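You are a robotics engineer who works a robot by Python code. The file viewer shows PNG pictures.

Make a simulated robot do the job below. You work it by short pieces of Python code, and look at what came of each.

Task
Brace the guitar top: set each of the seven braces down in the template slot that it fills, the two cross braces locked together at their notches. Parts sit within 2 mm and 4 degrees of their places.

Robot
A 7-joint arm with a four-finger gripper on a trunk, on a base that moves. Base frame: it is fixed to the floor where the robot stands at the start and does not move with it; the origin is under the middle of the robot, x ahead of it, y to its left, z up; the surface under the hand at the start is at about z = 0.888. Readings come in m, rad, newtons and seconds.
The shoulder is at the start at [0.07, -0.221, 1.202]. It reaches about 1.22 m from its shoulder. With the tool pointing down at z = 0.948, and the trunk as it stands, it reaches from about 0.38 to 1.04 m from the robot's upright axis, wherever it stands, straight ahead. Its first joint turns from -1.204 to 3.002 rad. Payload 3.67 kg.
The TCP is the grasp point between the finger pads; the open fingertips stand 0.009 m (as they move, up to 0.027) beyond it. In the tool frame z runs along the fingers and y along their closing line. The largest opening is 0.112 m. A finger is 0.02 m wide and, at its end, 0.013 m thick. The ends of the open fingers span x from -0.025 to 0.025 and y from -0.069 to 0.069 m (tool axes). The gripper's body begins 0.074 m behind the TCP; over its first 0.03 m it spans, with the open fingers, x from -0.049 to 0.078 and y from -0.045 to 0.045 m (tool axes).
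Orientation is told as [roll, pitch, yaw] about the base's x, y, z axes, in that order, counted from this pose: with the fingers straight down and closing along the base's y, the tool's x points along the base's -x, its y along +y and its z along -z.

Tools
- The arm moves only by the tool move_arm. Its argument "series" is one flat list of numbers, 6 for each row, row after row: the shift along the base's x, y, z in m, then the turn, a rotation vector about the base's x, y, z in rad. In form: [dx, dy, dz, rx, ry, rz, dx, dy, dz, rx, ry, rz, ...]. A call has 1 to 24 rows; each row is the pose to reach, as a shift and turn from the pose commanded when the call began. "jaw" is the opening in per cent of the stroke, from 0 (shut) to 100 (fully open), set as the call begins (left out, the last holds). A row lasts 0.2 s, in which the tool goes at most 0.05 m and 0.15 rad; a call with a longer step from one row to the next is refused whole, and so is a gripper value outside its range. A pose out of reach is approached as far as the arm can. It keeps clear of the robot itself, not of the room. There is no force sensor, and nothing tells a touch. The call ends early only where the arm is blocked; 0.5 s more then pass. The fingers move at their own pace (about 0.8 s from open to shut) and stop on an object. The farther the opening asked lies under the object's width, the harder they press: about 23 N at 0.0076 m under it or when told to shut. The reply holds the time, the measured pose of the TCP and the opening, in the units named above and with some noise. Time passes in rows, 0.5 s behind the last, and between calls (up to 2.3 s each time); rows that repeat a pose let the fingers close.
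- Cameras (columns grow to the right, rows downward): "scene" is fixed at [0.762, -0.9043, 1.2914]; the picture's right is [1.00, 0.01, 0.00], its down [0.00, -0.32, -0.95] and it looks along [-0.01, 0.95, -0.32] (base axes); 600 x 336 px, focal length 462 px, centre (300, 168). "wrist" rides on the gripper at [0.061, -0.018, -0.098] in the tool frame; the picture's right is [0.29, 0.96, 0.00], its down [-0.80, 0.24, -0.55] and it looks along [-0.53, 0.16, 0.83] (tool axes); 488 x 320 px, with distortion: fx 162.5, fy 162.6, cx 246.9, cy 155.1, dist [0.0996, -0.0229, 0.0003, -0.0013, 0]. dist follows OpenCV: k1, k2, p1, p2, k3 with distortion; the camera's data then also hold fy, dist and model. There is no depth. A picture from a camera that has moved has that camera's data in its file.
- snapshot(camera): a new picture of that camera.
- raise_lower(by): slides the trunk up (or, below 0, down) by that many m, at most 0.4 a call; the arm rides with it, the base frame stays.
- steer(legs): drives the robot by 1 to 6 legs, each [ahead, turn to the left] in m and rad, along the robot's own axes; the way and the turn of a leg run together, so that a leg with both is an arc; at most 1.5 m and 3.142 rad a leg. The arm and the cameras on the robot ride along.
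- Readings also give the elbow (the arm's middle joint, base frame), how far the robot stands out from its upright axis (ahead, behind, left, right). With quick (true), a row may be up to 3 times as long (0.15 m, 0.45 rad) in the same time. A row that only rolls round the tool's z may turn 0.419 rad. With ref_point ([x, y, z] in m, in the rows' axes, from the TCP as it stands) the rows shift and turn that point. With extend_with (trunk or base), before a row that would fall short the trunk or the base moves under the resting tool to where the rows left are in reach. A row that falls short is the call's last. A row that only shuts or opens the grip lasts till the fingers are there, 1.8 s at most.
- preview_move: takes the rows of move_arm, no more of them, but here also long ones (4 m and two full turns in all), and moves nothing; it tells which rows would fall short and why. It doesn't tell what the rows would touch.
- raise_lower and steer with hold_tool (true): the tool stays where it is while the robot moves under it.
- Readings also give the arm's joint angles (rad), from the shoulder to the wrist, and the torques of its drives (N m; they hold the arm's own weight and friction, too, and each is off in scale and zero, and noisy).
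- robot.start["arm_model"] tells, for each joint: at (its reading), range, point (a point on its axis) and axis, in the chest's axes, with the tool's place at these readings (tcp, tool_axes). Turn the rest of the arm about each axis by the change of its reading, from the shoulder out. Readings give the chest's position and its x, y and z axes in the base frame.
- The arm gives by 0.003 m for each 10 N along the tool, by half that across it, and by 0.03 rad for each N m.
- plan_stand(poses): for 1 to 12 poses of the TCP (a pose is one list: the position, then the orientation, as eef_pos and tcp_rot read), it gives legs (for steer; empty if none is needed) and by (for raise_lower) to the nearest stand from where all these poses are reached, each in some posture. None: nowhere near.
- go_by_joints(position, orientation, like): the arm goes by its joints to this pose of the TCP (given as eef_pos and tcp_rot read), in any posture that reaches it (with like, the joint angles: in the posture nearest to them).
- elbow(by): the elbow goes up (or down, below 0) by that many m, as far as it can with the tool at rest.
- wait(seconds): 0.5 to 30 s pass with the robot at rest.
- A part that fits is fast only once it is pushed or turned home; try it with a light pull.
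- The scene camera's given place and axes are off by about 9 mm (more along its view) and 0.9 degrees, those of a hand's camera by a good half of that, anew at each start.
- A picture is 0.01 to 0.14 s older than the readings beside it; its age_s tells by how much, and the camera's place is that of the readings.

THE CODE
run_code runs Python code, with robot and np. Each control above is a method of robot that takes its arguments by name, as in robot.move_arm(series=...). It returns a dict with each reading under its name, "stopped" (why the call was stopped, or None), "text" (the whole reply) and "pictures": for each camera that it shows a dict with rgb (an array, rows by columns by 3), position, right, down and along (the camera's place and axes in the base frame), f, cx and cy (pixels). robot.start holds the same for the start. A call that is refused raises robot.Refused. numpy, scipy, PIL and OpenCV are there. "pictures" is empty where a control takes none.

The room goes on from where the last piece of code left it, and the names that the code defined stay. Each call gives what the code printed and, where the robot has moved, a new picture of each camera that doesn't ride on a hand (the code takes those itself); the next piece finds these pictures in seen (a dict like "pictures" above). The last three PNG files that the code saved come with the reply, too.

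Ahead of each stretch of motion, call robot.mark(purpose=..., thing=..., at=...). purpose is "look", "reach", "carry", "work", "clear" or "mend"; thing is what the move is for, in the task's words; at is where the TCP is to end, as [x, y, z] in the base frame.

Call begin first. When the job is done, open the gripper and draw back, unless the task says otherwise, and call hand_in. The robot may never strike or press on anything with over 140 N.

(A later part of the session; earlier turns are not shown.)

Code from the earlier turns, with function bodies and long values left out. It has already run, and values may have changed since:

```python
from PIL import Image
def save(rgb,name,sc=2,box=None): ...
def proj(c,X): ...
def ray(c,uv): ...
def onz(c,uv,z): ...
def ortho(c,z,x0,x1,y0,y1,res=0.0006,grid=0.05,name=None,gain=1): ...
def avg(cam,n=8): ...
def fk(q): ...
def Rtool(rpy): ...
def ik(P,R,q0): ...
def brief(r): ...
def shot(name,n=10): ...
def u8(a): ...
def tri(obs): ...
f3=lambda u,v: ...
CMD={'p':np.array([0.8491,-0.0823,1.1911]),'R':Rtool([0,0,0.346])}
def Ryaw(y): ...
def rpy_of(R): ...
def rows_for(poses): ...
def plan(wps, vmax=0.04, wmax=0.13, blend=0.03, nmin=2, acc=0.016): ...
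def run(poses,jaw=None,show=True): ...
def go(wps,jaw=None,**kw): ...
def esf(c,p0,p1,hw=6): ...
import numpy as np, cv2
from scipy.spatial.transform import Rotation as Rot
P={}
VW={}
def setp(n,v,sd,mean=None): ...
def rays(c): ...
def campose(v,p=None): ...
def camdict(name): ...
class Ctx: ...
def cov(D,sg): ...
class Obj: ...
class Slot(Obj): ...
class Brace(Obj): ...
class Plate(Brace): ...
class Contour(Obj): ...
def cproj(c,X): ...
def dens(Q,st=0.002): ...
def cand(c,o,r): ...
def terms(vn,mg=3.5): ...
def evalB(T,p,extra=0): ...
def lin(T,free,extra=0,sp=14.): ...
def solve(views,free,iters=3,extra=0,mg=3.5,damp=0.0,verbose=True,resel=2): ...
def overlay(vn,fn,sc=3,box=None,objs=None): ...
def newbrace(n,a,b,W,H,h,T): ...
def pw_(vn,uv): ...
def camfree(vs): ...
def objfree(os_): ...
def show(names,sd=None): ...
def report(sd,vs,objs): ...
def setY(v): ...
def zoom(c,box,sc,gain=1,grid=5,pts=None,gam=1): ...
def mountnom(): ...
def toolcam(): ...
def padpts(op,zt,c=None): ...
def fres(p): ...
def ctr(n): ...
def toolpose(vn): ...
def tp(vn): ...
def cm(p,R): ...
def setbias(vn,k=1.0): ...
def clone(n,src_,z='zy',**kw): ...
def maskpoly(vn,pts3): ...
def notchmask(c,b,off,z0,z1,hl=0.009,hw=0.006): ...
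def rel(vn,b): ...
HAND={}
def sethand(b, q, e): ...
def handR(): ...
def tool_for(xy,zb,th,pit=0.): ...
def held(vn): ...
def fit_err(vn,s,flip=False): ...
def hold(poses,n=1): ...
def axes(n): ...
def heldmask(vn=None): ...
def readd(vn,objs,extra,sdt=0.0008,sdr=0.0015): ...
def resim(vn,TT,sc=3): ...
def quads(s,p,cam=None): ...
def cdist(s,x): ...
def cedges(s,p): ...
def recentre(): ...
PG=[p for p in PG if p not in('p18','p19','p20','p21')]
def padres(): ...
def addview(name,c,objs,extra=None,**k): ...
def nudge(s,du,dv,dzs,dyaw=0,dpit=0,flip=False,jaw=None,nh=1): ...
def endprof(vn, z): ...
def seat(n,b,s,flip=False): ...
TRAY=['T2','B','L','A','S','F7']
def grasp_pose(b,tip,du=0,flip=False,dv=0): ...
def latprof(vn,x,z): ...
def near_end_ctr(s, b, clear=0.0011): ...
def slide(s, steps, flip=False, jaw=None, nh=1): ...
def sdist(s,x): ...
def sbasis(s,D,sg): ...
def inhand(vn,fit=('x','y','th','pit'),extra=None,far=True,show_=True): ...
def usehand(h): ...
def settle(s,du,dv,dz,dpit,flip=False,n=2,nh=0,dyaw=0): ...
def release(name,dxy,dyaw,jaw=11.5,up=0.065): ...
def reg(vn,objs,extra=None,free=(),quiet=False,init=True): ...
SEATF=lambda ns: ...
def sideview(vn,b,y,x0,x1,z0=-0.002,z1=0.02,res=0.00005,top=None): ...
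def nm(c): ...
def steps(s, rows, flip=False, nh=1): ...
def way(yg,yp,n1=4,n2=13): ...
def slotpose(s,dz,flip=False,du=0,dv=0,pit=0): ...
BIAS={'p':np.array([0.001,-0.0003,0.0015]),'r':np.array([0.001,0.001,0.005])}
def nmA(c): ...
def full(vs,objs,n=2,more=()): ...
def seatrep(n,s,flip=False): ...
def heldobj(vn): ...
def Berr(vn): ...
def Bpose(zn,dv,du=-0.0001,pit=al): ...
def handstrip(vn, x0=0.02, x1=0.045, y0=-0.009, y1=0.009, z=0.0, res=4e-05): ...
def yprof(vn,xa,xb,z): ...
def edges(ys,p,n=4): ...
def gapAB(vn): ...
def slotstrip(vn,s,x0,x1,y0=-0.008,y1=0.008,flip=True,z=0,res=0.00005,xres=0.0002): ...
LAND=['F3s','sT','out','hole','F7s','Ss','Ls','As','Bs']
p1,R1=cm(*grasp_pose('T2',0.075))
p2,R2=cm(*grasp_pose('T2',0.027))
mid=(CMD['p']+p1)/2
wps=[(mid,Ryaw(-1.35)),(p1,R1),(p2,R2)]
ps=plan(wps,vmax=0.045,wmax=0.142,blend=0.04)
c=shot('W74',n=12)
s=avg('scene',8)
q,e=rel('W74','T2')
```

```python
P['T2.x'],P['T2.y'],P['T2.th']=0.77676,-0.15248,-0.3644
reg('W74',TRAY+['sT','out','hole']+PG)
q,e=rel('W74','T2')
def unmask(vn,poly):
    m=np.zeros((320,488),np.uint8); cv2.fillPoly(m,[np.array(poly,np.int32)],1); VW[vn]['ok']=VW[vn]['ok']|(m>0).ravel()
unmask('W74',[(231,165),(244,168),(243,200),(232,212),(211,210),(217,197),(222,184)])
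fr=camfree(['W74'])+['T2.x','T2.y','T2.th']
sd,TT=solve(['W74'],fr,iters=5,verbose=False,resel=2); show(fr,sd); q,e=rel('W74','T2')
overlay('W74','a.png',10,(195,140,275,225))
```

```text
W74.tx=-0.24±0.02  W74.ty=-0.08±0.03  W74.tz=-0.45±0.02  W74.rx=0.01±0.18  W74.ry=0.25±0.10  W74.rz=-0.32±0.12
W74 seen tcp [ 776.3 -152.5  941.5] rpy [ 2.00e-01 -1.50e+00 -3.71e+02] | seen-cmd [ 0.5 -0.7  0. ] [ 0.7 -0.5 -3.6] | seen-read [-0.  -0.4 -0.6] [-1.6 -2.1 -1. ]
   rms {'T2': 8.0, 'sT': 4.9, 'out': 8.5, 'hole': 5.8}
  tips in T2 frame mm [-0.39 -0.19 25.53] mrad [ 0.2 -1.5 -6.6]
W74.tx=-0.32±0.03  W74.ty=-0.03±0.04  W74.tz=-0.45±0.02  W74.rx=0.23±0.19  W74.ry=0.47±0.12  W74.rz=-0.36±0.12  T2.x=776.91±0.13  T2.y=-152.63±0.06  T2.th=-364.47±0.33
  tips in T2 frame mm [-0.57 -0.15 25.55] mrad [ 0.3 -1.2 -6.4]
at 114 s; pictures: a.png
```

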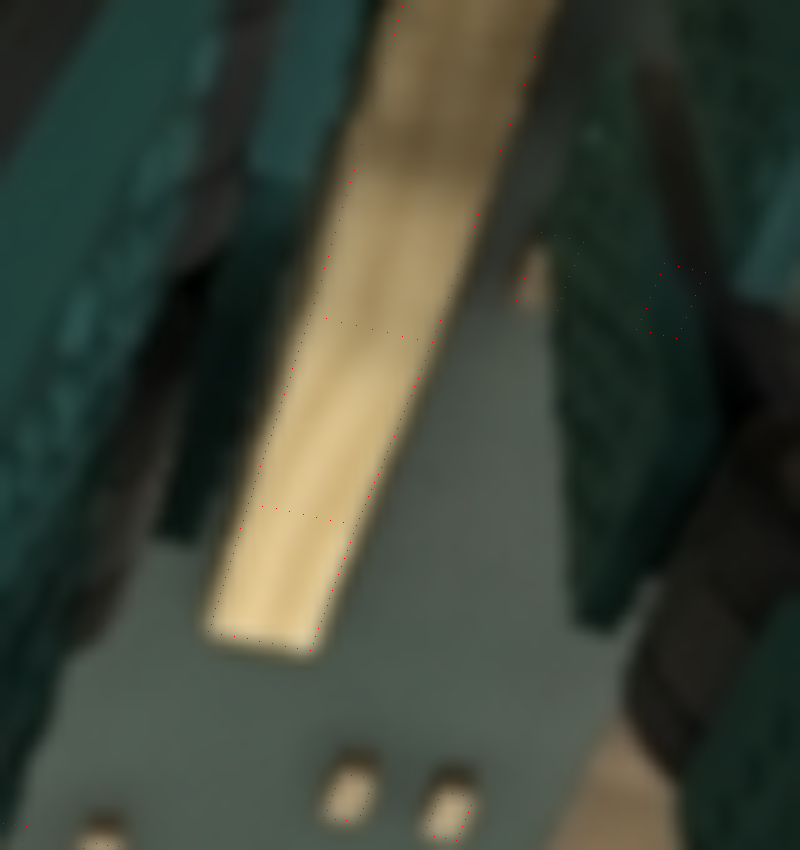

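```python
u_,v_=axes('T2')
p=CMD['p']+np.r_[0.0004*u_+0.0001*v_,-0.0163]; R=Rot.from_rotvec([0,0,0.005]).as_matrix()@CMD['R']
r=run(plan([(p,R)],acc=0.012))
r=run([(CMD['p'],CMD['R'])],jaw=0)
c=shot('W75',n=12)
reg('W75',['sT','out','hole']+PG)
q,e=rel('W75','T2')
Image.fromarray(zoom(c,(0,0,488,320),3,grid=0)).save('a.png')
```

```text
t 115.0 pos [0.7766, -0.1512, 0.9254] rpy [0.0, 0.001, -0.362] open 0.0214 stopped None
  q [2.608, 0.37, -0.195, 2.314, -0.778, -0.3, 1.1] tau [29.89, -13.08, 1.61, -5.92, -0.14, 0.08, 0.05] chest [0.1677, 0.0285, 1.2009]
  rows 2 meas-cmd mm [0.4 0.6 0.2] mrad [1.4 1.9 0.4]
t 115.5 pos [0.7768, -0.1514, 0.9253] rpy [0.0, 0.001, -0.362] open 0.0135 stopped None
  q [2.608, 0.372, -0.195, 2.313, -0.778, -0.302, 1.1] tau [28.39, -11.93, 2.23, -5.85, 0.02, -0.18, 0.03] chest [0.1676, 0.0285, 1.2009]
  rows 1 meas-cmd mm [0.6 0.4 0.1] mrad [1.4 1.9 0.4]
W75.tx=0.79±0.02  W75.ty=0.07±0.03  W75.tz=0.50±0.02  W75.rx=0.16±0.16  W75.ry=-0.06±0.12  W75.rz=1.72±0.12
W75 seen tcp [ 777.4 -152.4  925.7] rpy [   0.6   -1.1 -362. ] | seen-cmd [ 1.3 -0.6  0.5] [ 1.2 -0.3  0.3] | seen-read [ 0.6 -1.   0.4] [-0.2 -2.2 -0. ]
   rms {'sT': 4.6, 'out': 7.7, 'hole': 5.4}
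  tips in T2 frame mm [0.43 0.41 9.71] mrad [ 0.6 -1.1  2.4]
at 116 s; pictures: scene, a.png
```

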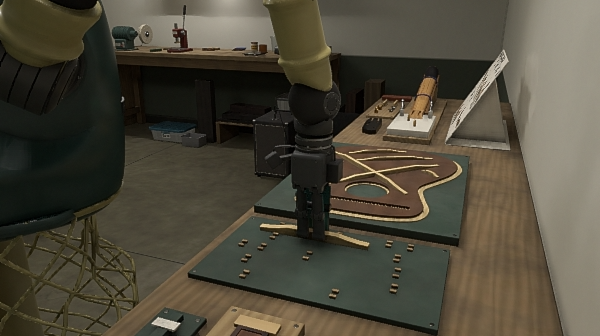

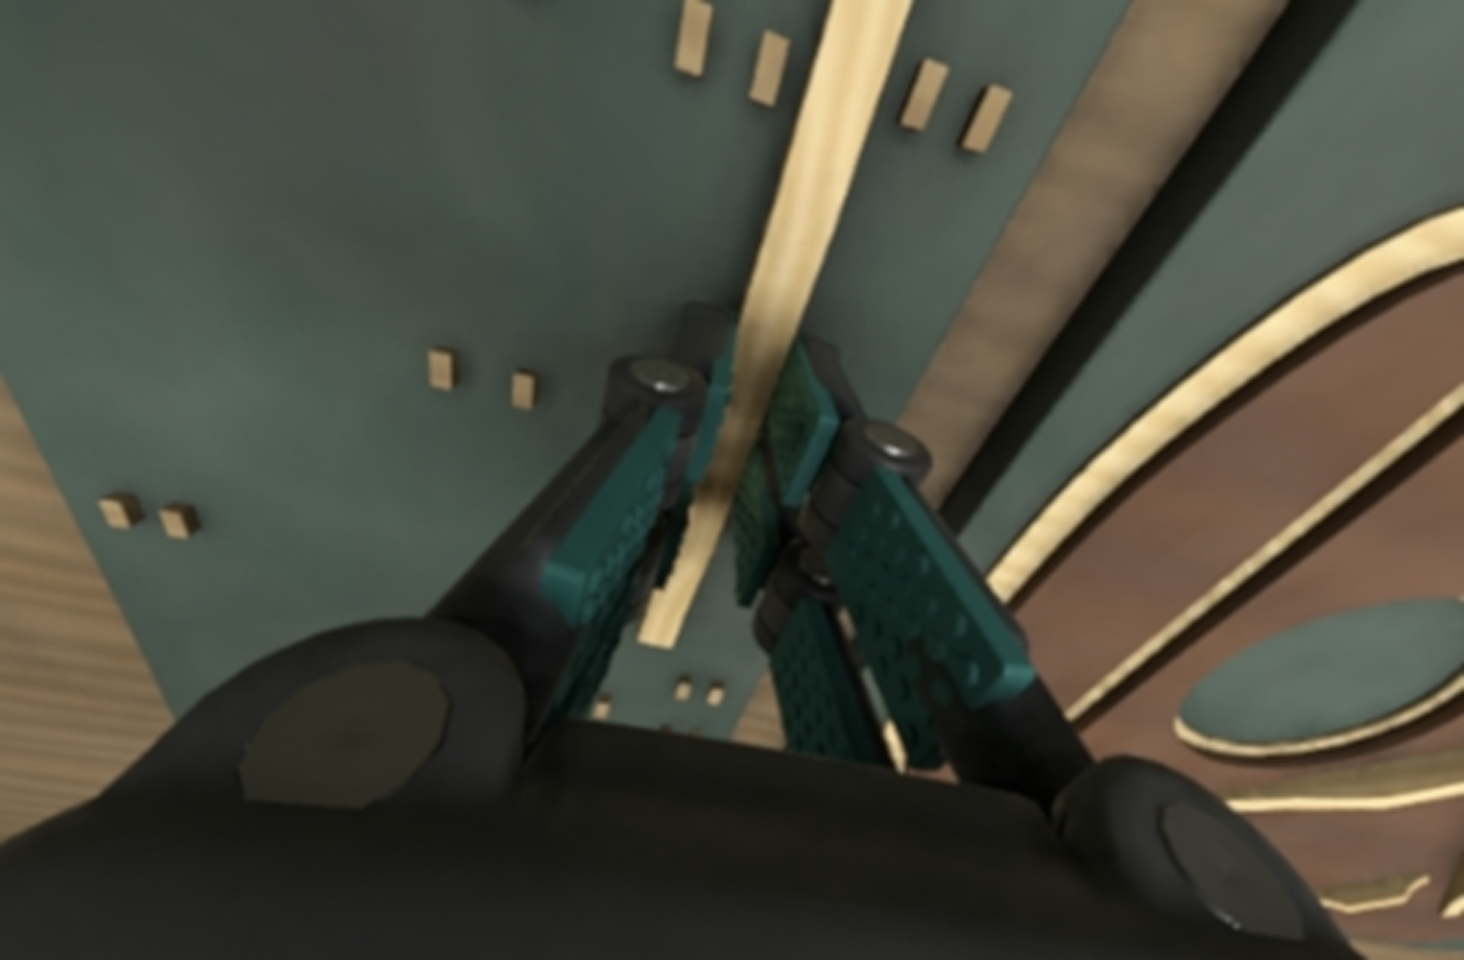

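```python
sethand('T2',q,e)
h=inhand('W75',fit=('x','y','th'))
print(h,HAND)
Image.open('h.png').save('a.png')
```

```text
held.x=-0.19±0.13  held.y=-0.13±0.02  held.th=-1.28±0.32
{'x': np.float64(-0.00019368843463223945), 'y': np.float64(-0.00012834048341659105), 'z': -0.03628133983336938, 'th': np.float64(-0.0012833869804223534), 'pit': 0.0011271186553067913} {'b': 'T2', 'o': array([-0.00043096,  0.        , -0.03628134]), 'pit': np.float64(0.0011271186553067913), 'yaw': 0.0}
at 116 s; pictures: h2.png, h.png, a.png
```

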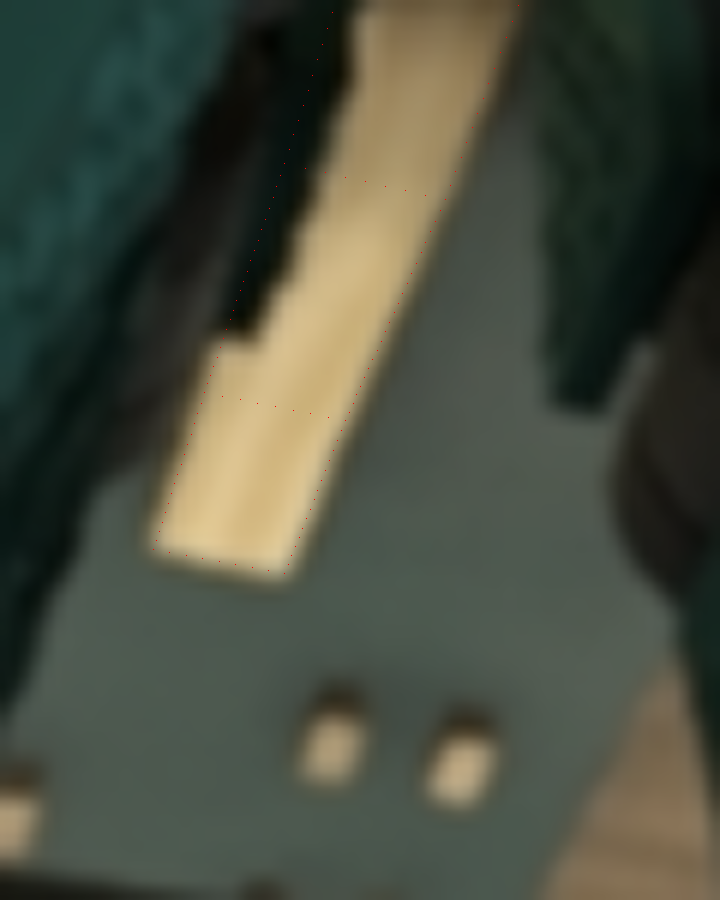

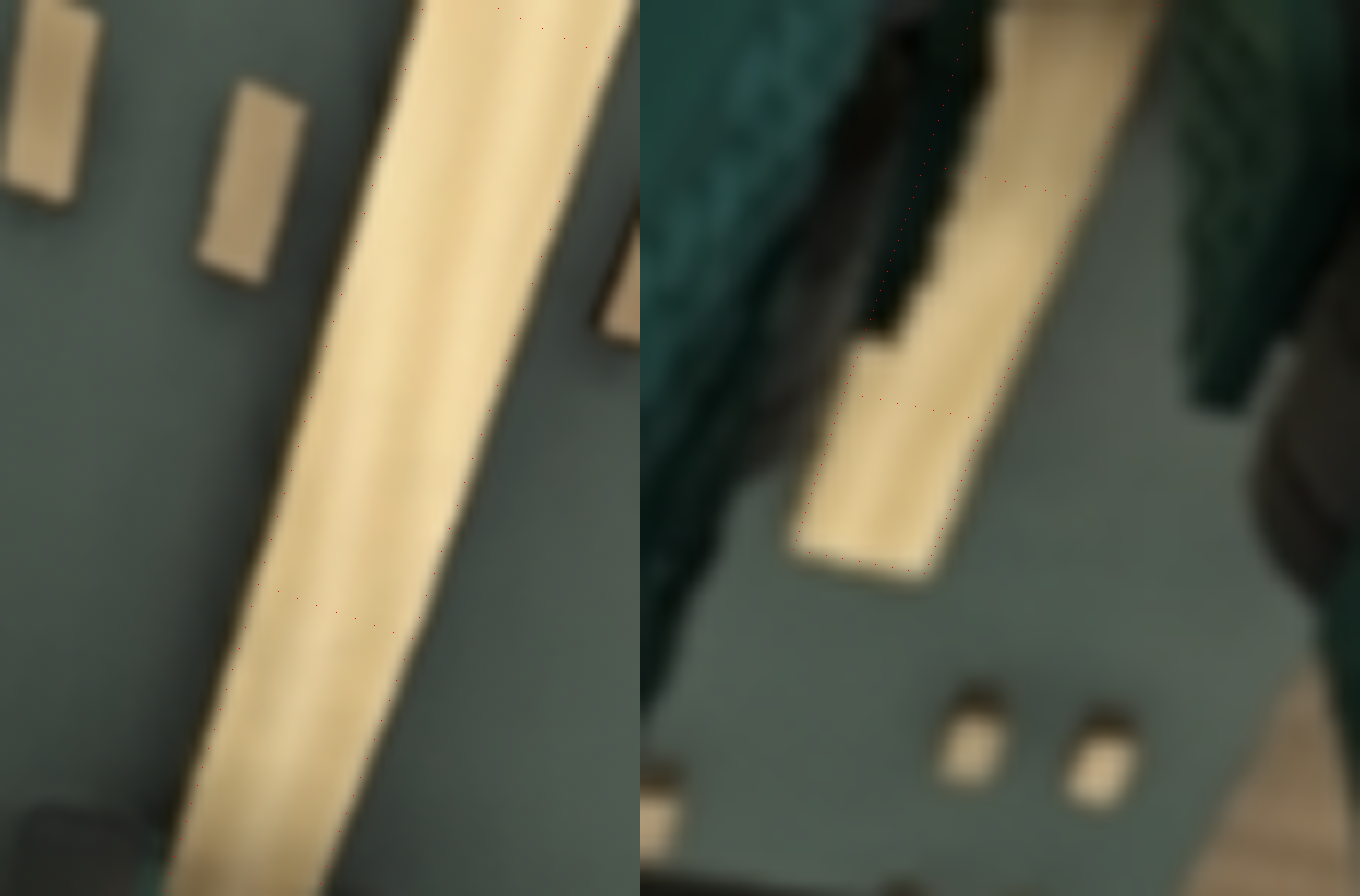

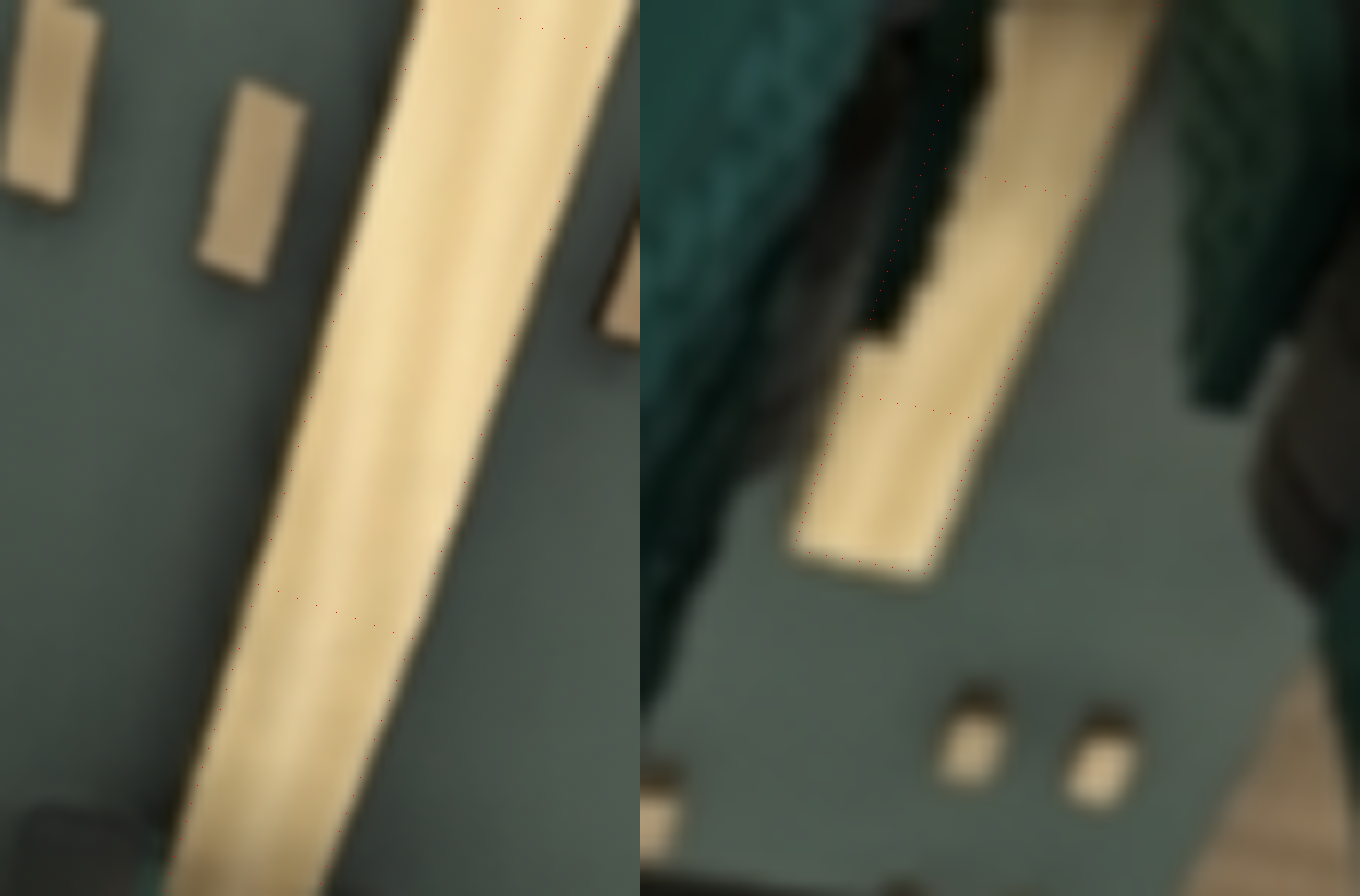

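```python
usehand(h); HAND['o'][0]=-0.0003
BIAS['p']=np.array([0.0011,-0.0007,0.0009]); BIAS['r']=np.array([0.001,0.0003,0.002])
robot.mark(purpose='carry',thing='transverse brace',at=[float(x) for x in slotpose('sT',-P['dslot'])[0]])
w1=(CMD['p']+[0,0,0.058],CMD['R'])
w2=cm(*slotpose('sT',0.042,du=0.0007,pit=-0.022)); w3=cm(*slotpose('sT',0.0048,du=0.0007,pit=-0.022))
ps=plan([w1,w2,w3],blend=0.03,vmax=0.04,acc=0.012)
for p,R in ps: print(np.round(p,4))
r=run(hold(ps))
c=shot('W76',n=12)
reg('W76',LAND+PG,extra=heldmask()); q,e=fit_err('W76','sT')
overlay('W76','a.png')
```

```text
[ 0.7762 -0.1518  0.9369]
[ 0.7764 -0.1515  0.9603]
[ 0.7897 -0.1329  0.9829]
[ 0.8125 -0.1012  0.9832]
[ 0.8352 -0.0694  0.9833]
[ 0.858  -0.0376  0.9833]
[ 0.8743 -0.0149  0.974 ]
[ 0.8753 -0.0136  0.9543]
[ 0.8753 -0.0136  0.9461]
t 117.8 pos [0.8772, -0.0143, 0.9454] rpy [0.001, -0.023, -0.348] open 0.0135 stopped None
  q [2.482, 0.279, 0.073, 2.053, -0.627, -0.487, 1.147] tau [36.84, -6.68, 3.81, -8.9, -0.04, 0.02, 0.17] chest [0.1676, 0.0284, 1.2014]
  rows 10 meas-cmd mm [ 1.9 -0.7 -0.7] mrad [2.  0.1 6.5]
W76.tx=0.51±0.02  W76.ty=0.31±0.03  W76.tz=-0.31±0.01  W76.rx=0.80±0.16  W76.ry=0.03±0.11  W76.rz=-3.18±0.11
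W76 seen tcp [876.7 -13.7 947.1] rpy [  -0.5  -22.1 -347.2] | seen-cmd [ 1.4 -0.1  1. ] [0.9 1.4 7.3] | seen-read [-0.5  0.6  1.7] [-1.1  1.4  0.8]
   rms {'sT': 1.8, 'out': 10.7, 'hole': 12.6, 'F7s': 7.0, 'Ls': 9.1, 'As': 8.8, 'Bs': 16.0}
  T2 foot in sT frame mm [0.79 0.62 4.87] mrad [ -0.5 -21.    5.3] ends y [0.06 1.18] z [2.67 7.06]
at 118 s; pictures: scene, a.png
```

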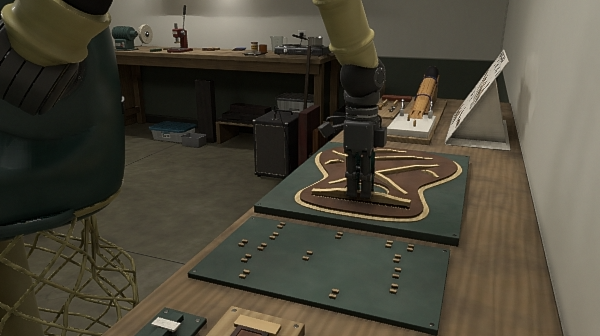

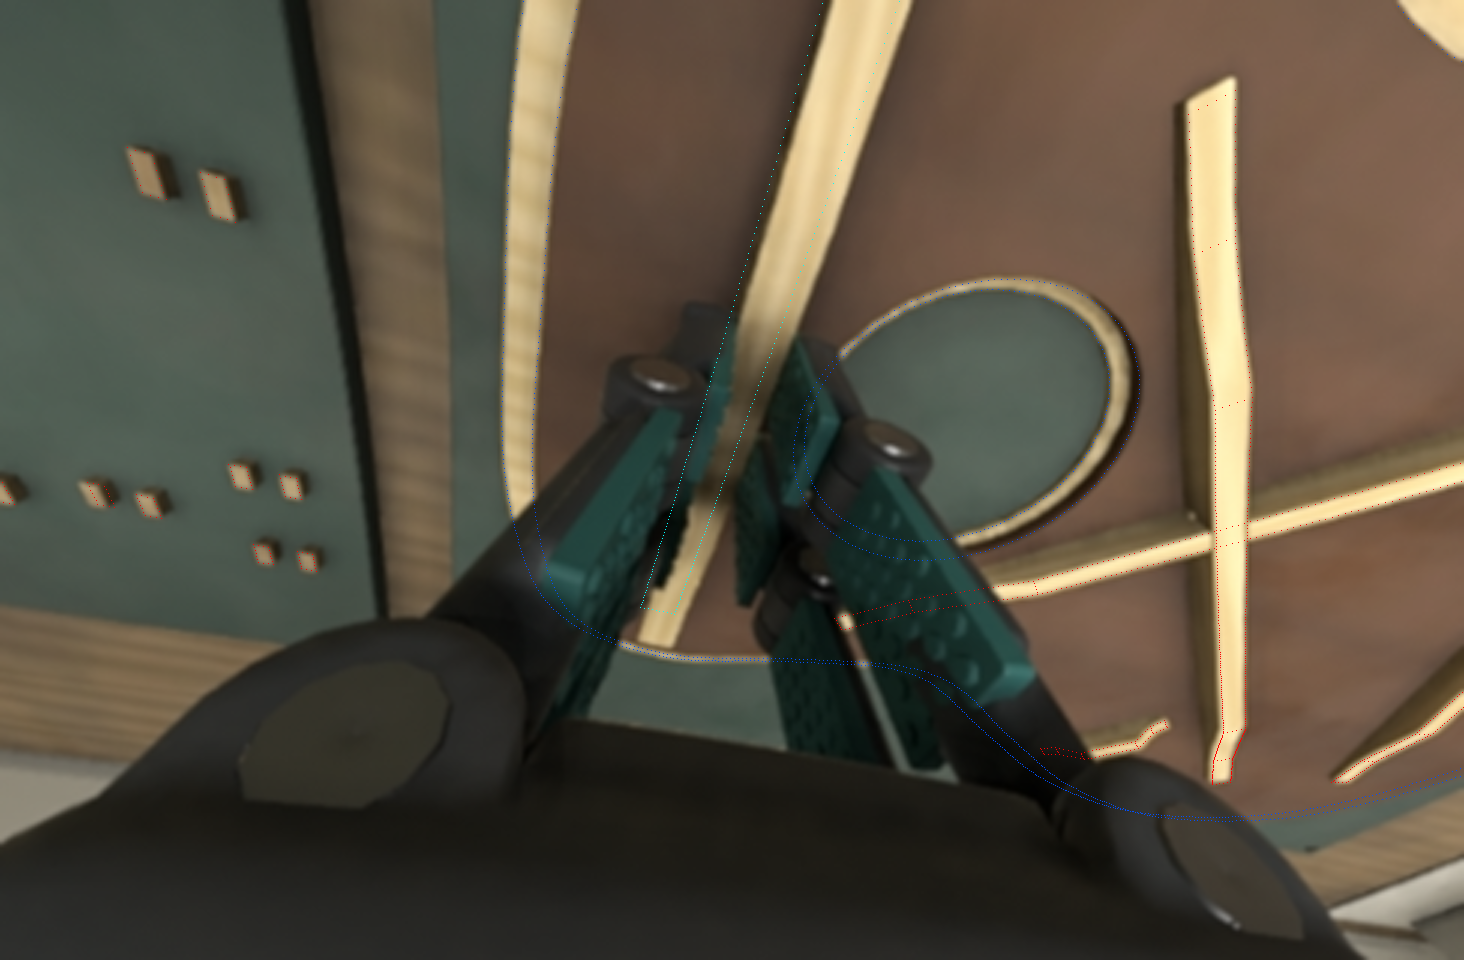

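```python
u_,v_=axes('sB'); xy=ctr('sB')-0.0008*u_+0.0006*v_
P['Bs.x'],P['Bs.y'],P['Bs.th'],P['Bs.z']=xy[0],xy[1],P['sB.th']+np.pi,P['zt']-P['dslot']
reg('W76',[o for o in LAND if o!='sT']+PG,extra=heldmask(),free=['Bs.x','Bs.y','Bs.th','Bs.z','As.x','As.y','As.th']); q,e=fit_err('W76','sT')
seatrep('Bs','sB'); seatrep('As','sA')
h2=inhand('W76',fit=('x','y','th'),show_=False)
reg('W76',['out','hole','F7s','Ls']+PG,extra=heldmask()); q,e=fit_err('W76','sT')
```

```text
W76.tx=0.14±0.02  W76.ty=0.24±0.04  W76.tz=0.02±0.01  W76.rx=-0.02±0.20  W76.ry=0.14±0.10  W76.rz=-1.65±0.15  Bs.x=960.47±0.06  Bs.y=148.82±0.15  Bs.th=3571.78±0.27  Bs.z=900.96±0.19  As.x=912.16±0.25  As.y=177.63±0.52  As.th=-1145.17±0.72
W76 seen tcp [876.9 -14.1 946.8] rpy [   0.6  -22.6 -348.4] | seen-cmd [ 1.6 -0.5  0.7] [1.8 0.6 6.1] | seen-read [-0.3  0.2  1.4] [-0.2  0.5 -0.4]
   rms {'out': 7.9, 'hole': 8.0, 'F7s': 4.7, 'Ls': 8.6, 'As': 8.3, 'Bs': 6.5}
  T2 foot in sT frame mm [1.11 0.38 4.61] mrad [  0.7 -21.5   4.1] ends y [-0.05  0.82] z [2.36 6.86]
Bs along -0.93 across 0.04 mm, turn -0.9 mrad, foot above floor 0.92 mm, pitch 0.0 mrad
As along 1.24 across -0.15 mm, turn -6.1 mrad, foot above floor 0.22 mm, pitch 0.0 mrad
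held.x=-0.36±0.14  held.y=-0.14±0.02  held.th=-0.70±0.35
W76.tx=0.14±0.02  W76.ty=0.26±0.04  W76.tz=0.02±0.01  W76.rx=0.07±0.20  W76.ry=0.16±0.10  W76.rz=-1.56±0.15
W76 seen tcp [876.9 -14.1 946.8] rpy [   0.7  -22.5 -348.4] | seen-cmd [ 1.6 -0.5  0.7] [1.9 0.7 6.1] | seen-read [-0.3  0.2  1.4] [-0.1  0.6 -0.5]
   rms {'out': 7.9, 'hole': 8.0, 'F7s': 4.7, 'Ls': 8.6}
  T2 foot in sT frame mm [1.12 0.38 4.62] mrad [  0.7 -21.4   4.1] ends y [-0.04  0.81] z [2.38 6.86]
at 118 s; pictures: none, as the robot has not moved
```

```python
HAND['yaw']=-0.001
r=steps('sT',[(0,0,-0.002,0,0),(0,0,-0.0042,0,0)],nh=0)
c=shot('W77',n=12)
reg('W77',['out','hole','F7s','Ls']+PG,extra=heldmask()); q,e=fit_err('W77','sT')
```

```text
t 118.7 pos [0.8771, -0.0132, 0.9409] rpy [0.0, -0.02, -0.348] open 0.0135 stopped None
  q [2.475, 0.276, 0.072, 2.053, -0.627, -0.478, 1.148] tau [37.04, -6.26, 3.84, -8.96, -0.08, -0.05, 0.1] chest [0.1676, 0.0287, 1.2014]
  rows 2 meas-cmd mm [ 1.8  0.4 -1. ] mrad [2.1 3.2 6.5]
W77.tx=-0.30±0.02  W77.ty=-0.09±0.04  W77.tz=-0.40±0.01  W77.rx=0.10±0.20  W77.ry=0.76±0.10  W77.rz=0.37±0.15
W77 seen tcp [875.9 -14.2 941.7] rpy [ 1.000e-01 -2.170e+01 -3.488e+02] | seen-cmd [ 0.7 -0.6 -0.2] [1.6 1.6 5.7] | seen-read [-1.2 -1.   0.8] [-0.5 -1.6 -0.8]
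   rms {'out': 8.6, 'hole': 8.3, 'F7s': 4.0, 'Ls': 8.7}
  T2 foot in sT frame mm [ 0.22 -0.02 -0.5 ] mrad [  0.1 -20.5   4. ] ends y [-0.44  0.4 ] z [-2.66  1.65]
at 119 s; pictures: scene
```

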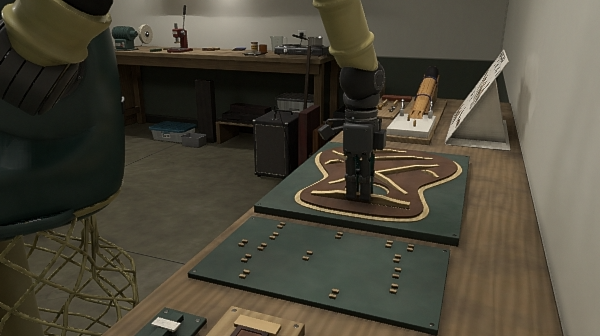

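```python
r=steps('sT',[(-0.0006,0,-0.0006,0,0.001),(-0.0007,0,-0.0026,-0.001,0.007)],nh=0)
c=shot('W78',n=12)
reg('W78',['out','hole','F7s','Ls']+PG,extra=heldmask()); q,e=fit_err('W78','sT')
```

```text
t 119.5 pos [0.8756, -0.0138, 0.9399] rpy [-0.004, -0.019, -0.351] open 0.0135 stopped None
  q [2.47, 0.276, 0.073, 2.051, -0.625, -0.48, 1.148] tau [36.56, -7.49, 4.56, -9.02, 0.03, 0.11, 0.12] chest [0.1675, 0.0288, 1.2014]
  rows 2 meas-cmd mm [ 0.8 -0.4  0.6] mrad [-3.7 -1.   4.4]
W78.tx=-0.36±0.02  W78.ty=-0.90±0.04  W78.tz=-0.61±0.01  W78.rx=-7.26±0.20  W78.ry=1.74±0.10  W78.rz=-1.39±0.15
W78 seen tcp [876.4 -14.3 940. ] rpy [-3.000e-01 -2.470e+01 -3.497e+02] | seen-cmd [ 1.5 -0.9  0.7] [-2.2 -7.7  5.7] | seen-read [ 0.8 -0.5  0.1] [ 1.5 -6.6  1.3]
   rms {'out': 8.7, 'hole': 8.0, 'F7s': 3.9, 'Ls': 9.2}
  T2 foot in sT frame mm [ 0.77 -0.   -2.23] mrad [ -0.3 -23.6   3. ] ends y [-0.32  0.32] z [-4.71  0.24]
at 119 s; pictures: scene
```

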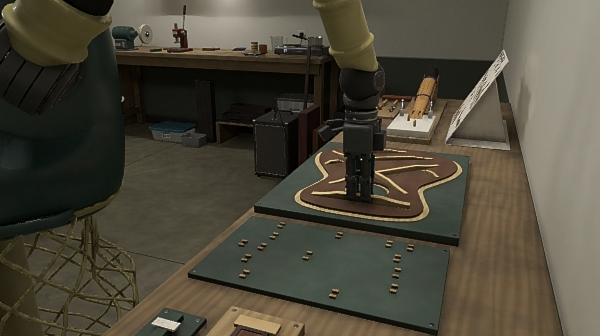

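```python
r=steps('sT',[(-0.0008,0,0,0,0),(-0.0016,0,-0.0002,0,0)],nh=0)
c=shot('W79',n=12)
reg('W79',['out','hole','F7s','Ls']+PG,extra=heldmask()); q,e=fit_err('W79','sT')
```

```text
t 120.0 pos [0.8756, -0.0137, 0.9397] rpy [-0.004, -0.017, -0.353] open 0.0135 stopped None
  q [2.47, 0.276, 0.073, 2.051, -0.623, -0.482, 1.148] tau [35.56, -6.55, 5.71, -4.94, 0.57, -0.38, -0.05] chest [0.1679, 0.0284, 1.2014]
  rows 2 meas-cmd mm [ 2.3 -0.8  0.6] mrad [-3.   0.9  2.4]
W79.tx=0.15±0.02  W79.ty=-0.65±0.04  W79.tz=-0.96±0.01  W79.rx=-0.16±0.20  W79.ry=0.55±0.10  W79.rz=-0.54±0.15
W79 seen tcp [875.7 -13.8 939.8] rpy [  -2.4  -16.4 -351.8] | seen-cmd [ 2.4 -0.9  0.7] [-1.3  0.9  3.7] | seen-read [ 0.1 -0.1  0.1] [1.7 0.  1.2]
   rms {'out': 8.8, 'hole': 7.7, 'F7s': 3.9, 'Ls': 9.0}
  T2 foot in sT frame mm [-0.32  0.13 -2.44] mrad [ -2.4 -15.3   1. ] ends y [0.03 0.23] z [-4.04 -0.84]
at 120 s; pictures: scene
```

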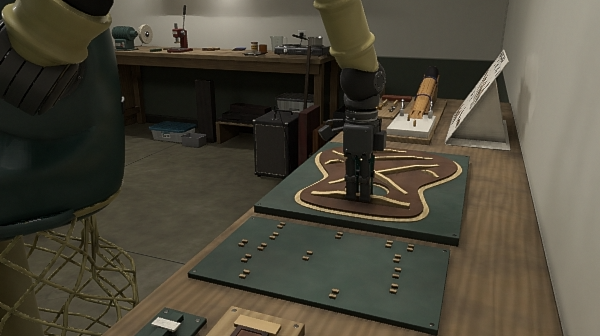

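```python
r=steps('sT',[(0.0005,0,-0.0014,0,0.005),(0.0011,0,-0.0028,0,0.010),(0.0013,0,-0.0038,0,0.0145)],nh=1)
c=shot('W80',n=12)
reg('W80',['out','hole','F7s','Ls']+PG,extra=heldmask()); q,e=fit_err('W80','sT')
h2=inhand('W80',fit=('x','y','th'),show_=False)
Image.fromarray(zoom(c,(0,0,488,320),3,grid=0)).save('a.png')
s=avg('scene',8); Image.fromarray(zoom(s,(280,125,480,230),7,grid=10)).save('b.png')
```

```text
t 121.1 pos [0.8761, -0.0144, 0.9364] rpy [-0.001, 0.002, -0.353] open 0.0135 stopped None
  q [2.461, 0.293, 0.08, 2.04, -0.616, -0.496, 1.136] tau [36.27, -6.2, 5.47, -9.11, 0.17, 0.05, 0.0] chest [0.1675, 0.0282, 1.2014]
  rows 4 meas-cmd mm [ 1.  -0.9  1.1] mrad [1.4 4.  2.5]
W80.tx=-1.24±0.02  W80.ty=-0.21±0.04  W80.tz=-0.14±0.01  W80.rx=-3.24±0.20  W80.ry=1.57±0.10  W80.rz=0.12±0.15
W80 seen tcp [876.2 -14.  936.9] rpy [   2.3   -1.2 -353.1] | seen-cmd [ 1.1 -0.5  1.6] [ 3.4 -0.1  2.4] | seen-read [0.1 0.4 0.5] [ 2.  -4.1 -0.1]
   rms {'out': 8.8, 'hole': 8.7, 'F7s': 3.6, 'Ls': 9.9}
  T2 foot in sT frame mm [-0.35  0.31 -5.33] mrad [ 2.3 -0.1 -0.3] ends y [0.34 0.28] z [-5.34 -5.32]
held.x=-0.06±0.13  held.y=-0.16±0.02  held.th=-0.28±0.31
at 121 s; pictures: scene, a.png, b.png
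```

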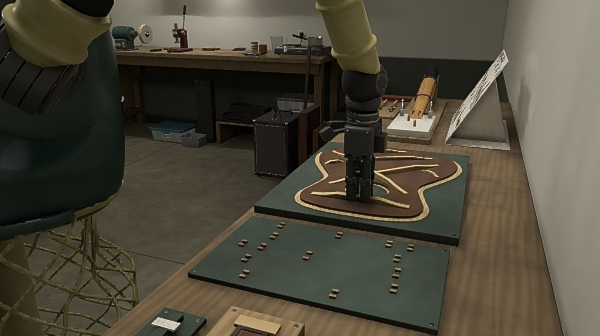

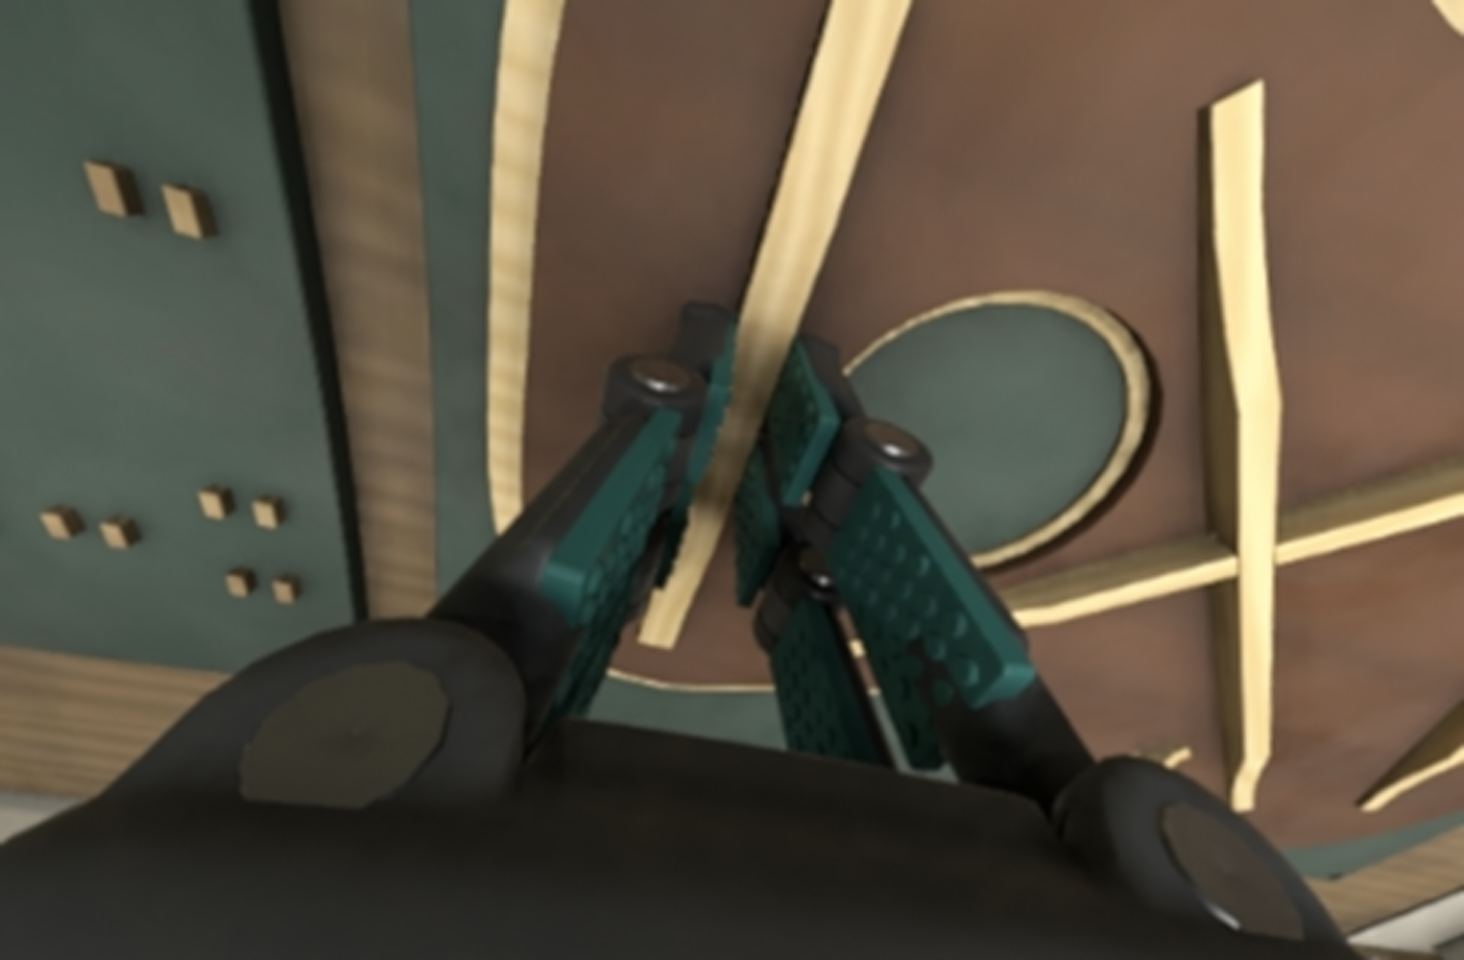

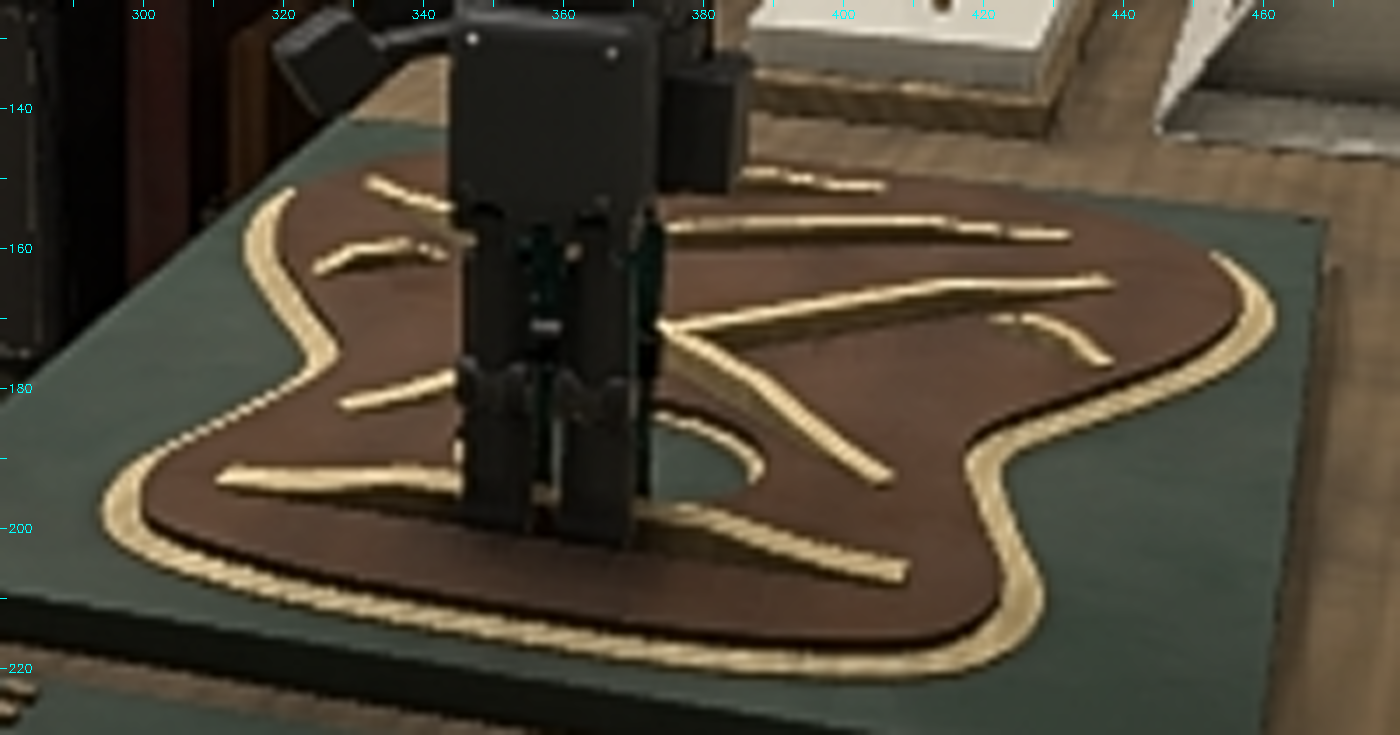

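```python
u_,v_=axes('sT')
tgt=np.r_[ctr('sT')-0.05*u_+0.07*v_,1.10]
robot.mark(purpose='clear',thing='transverse brace',at=[float(x) for x in tgt])
ps=[(CMD['p'],CMD['R'])]+plan([(CMD['p']+[0,0,0.05],CMD['R']),(tgt,CMD['R'])],acc=0.012,blend=0.025,vmax=0.045)
for p,R in ps: print(np.round(p,3))
r=run(ps,jaw=40)
c=shot('W81',n=20)
Image.fromarray(zoom(c,(0,0,488,320),3,grid=0)).save('a.png')
s=avg('scene',16); Image.fromarray(zoom(s,(280,125,480,230),7,grid=10)).save('b.png')
```

```text
[ 0.875 -0.013  0.935]
[ 0.875 -0.013  0.946]
[ 0.875 -0.013  0.966]
[ 0.873 -0.005  0.996]
[0.867 0.016 1.027]
[0.861 0.038 1.058]
[0.857 0.054 1.08 ]
[0.855 0.064 1.094]
[0.854 0.069 1.1  ]
t 123.7 pos [0.8548, 0.0696, 1.0999] rpy [-0.001, 0.0, -0.355] open 0.0446 stopped None
  q [2.677, 0.251, 0.241, 2.004, -0.476, -0.782, 1.164] tau [33.36, -4.02, 5.7, -13.01, 0.0, 0.04, 0.05] chest [0.1684, 0.0296, 1.2019]
  rows 9 meas-cmd mm [ 1.3  1.  -0.1] mrad [0.7 2.1 0.5]
at 124 s; pictures: scene, a.png, b.png
```

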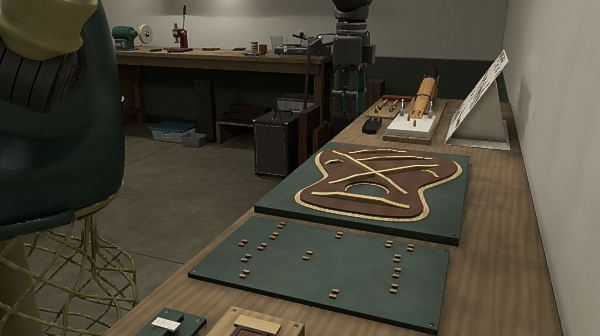

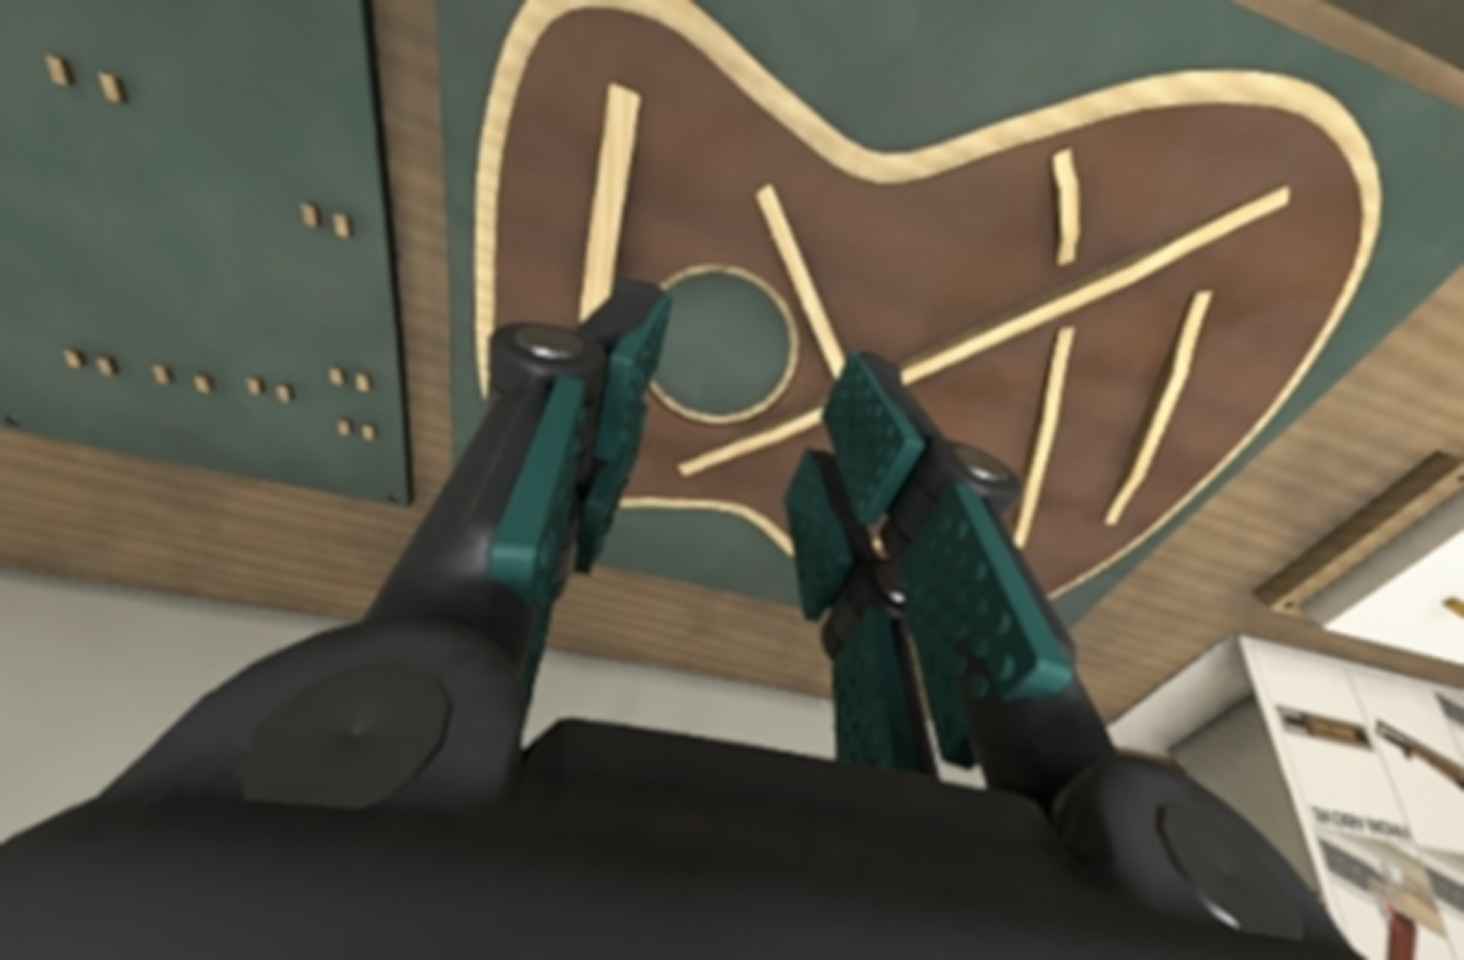

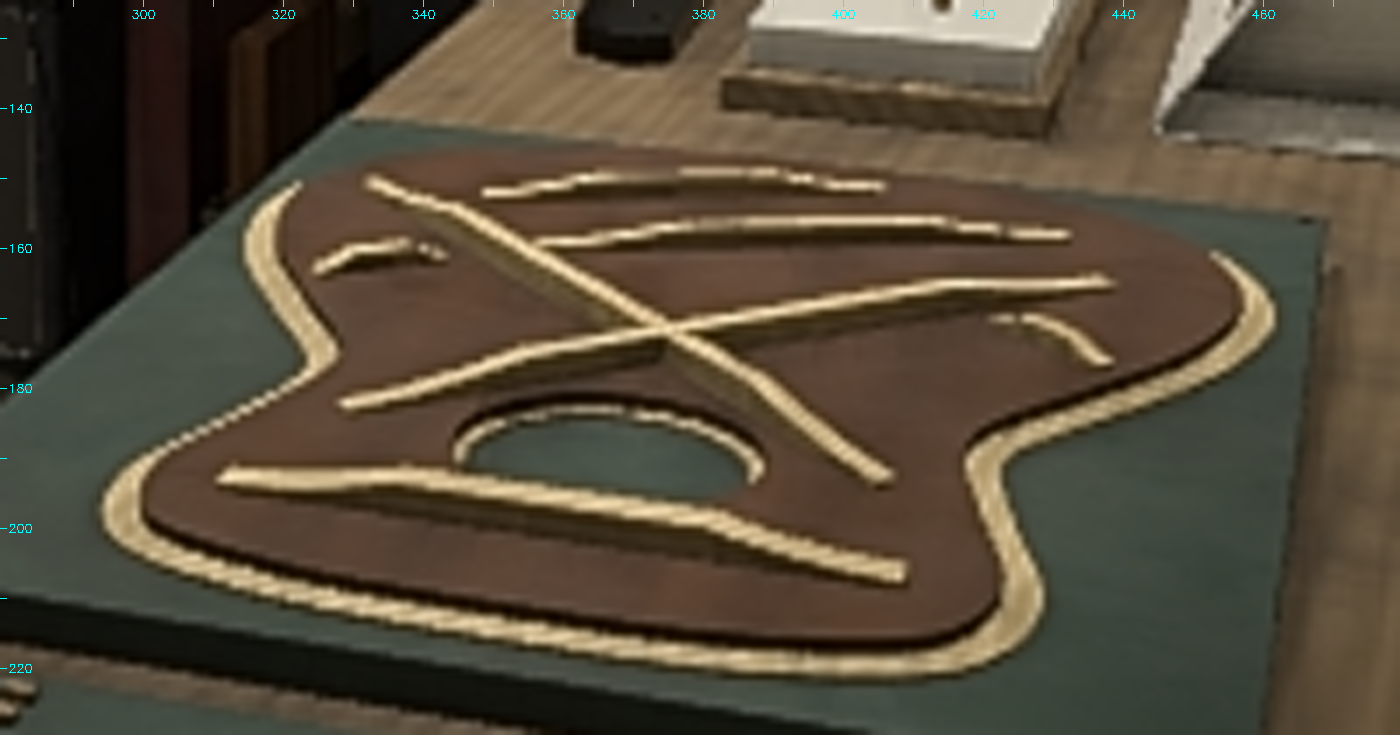

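```python
seat('Ts','T2','sT')
for n_,s_ in(('As','sA'),):
    P['As.x'],P['As.y'],P['As.th']=0.91165,0.17849,P['sA.th']
SE7=['F3s','F7s','Ss','Ls','As','Bs','Ts']
fm=[np.array([(672,282),(672,310),(655,400),(600,570),(560,610),(525,720),(360,630),(485,400),(487,322),(575,315),(620,275)])/3,
    np.array([(850,345),(905,370),(950,440),(1020,470),(1020,540),(1080,650),(1120,760),(820,770),(815,620),(795,615),(778,490),(805,445),(818,400)])/3]
reg('W81',['out','hole']+SE7+PG,extra=fm)
overlay('W81','a.png')
print([k for k in VW if not k.startswith('W')])
```

```text
W81.tx=-1.16±0.05  W81.ty=0.08±0.08  W81.tz=0.34±0.04  W81.rx=-0.94±0.27  W81.ry=0.83±0.11  W81.rz=-0.15±0.12
W81 seen tcp [ 855.1   67.8 1100.3] rpy [   1.8   -2.  -353.1] | seen-cmd [ 1.6 -0.9  0.3] [ 2.6 -0.7  2.3] | seen-read [ 0.3 -1.8  0.4] [ 1.9 -2.8  1.9]
   rms {'out': 6.9, 'hole': 5.3, 'F3s': 10.2, 'Ss': 5.1, 'Ls': 4.7, 'As': 5.1, 'Bs': 6.6, 'Ts': 6.2}
['S0', 'H', 'S31', 'S50']
at 124 s; pictures: a.png
```

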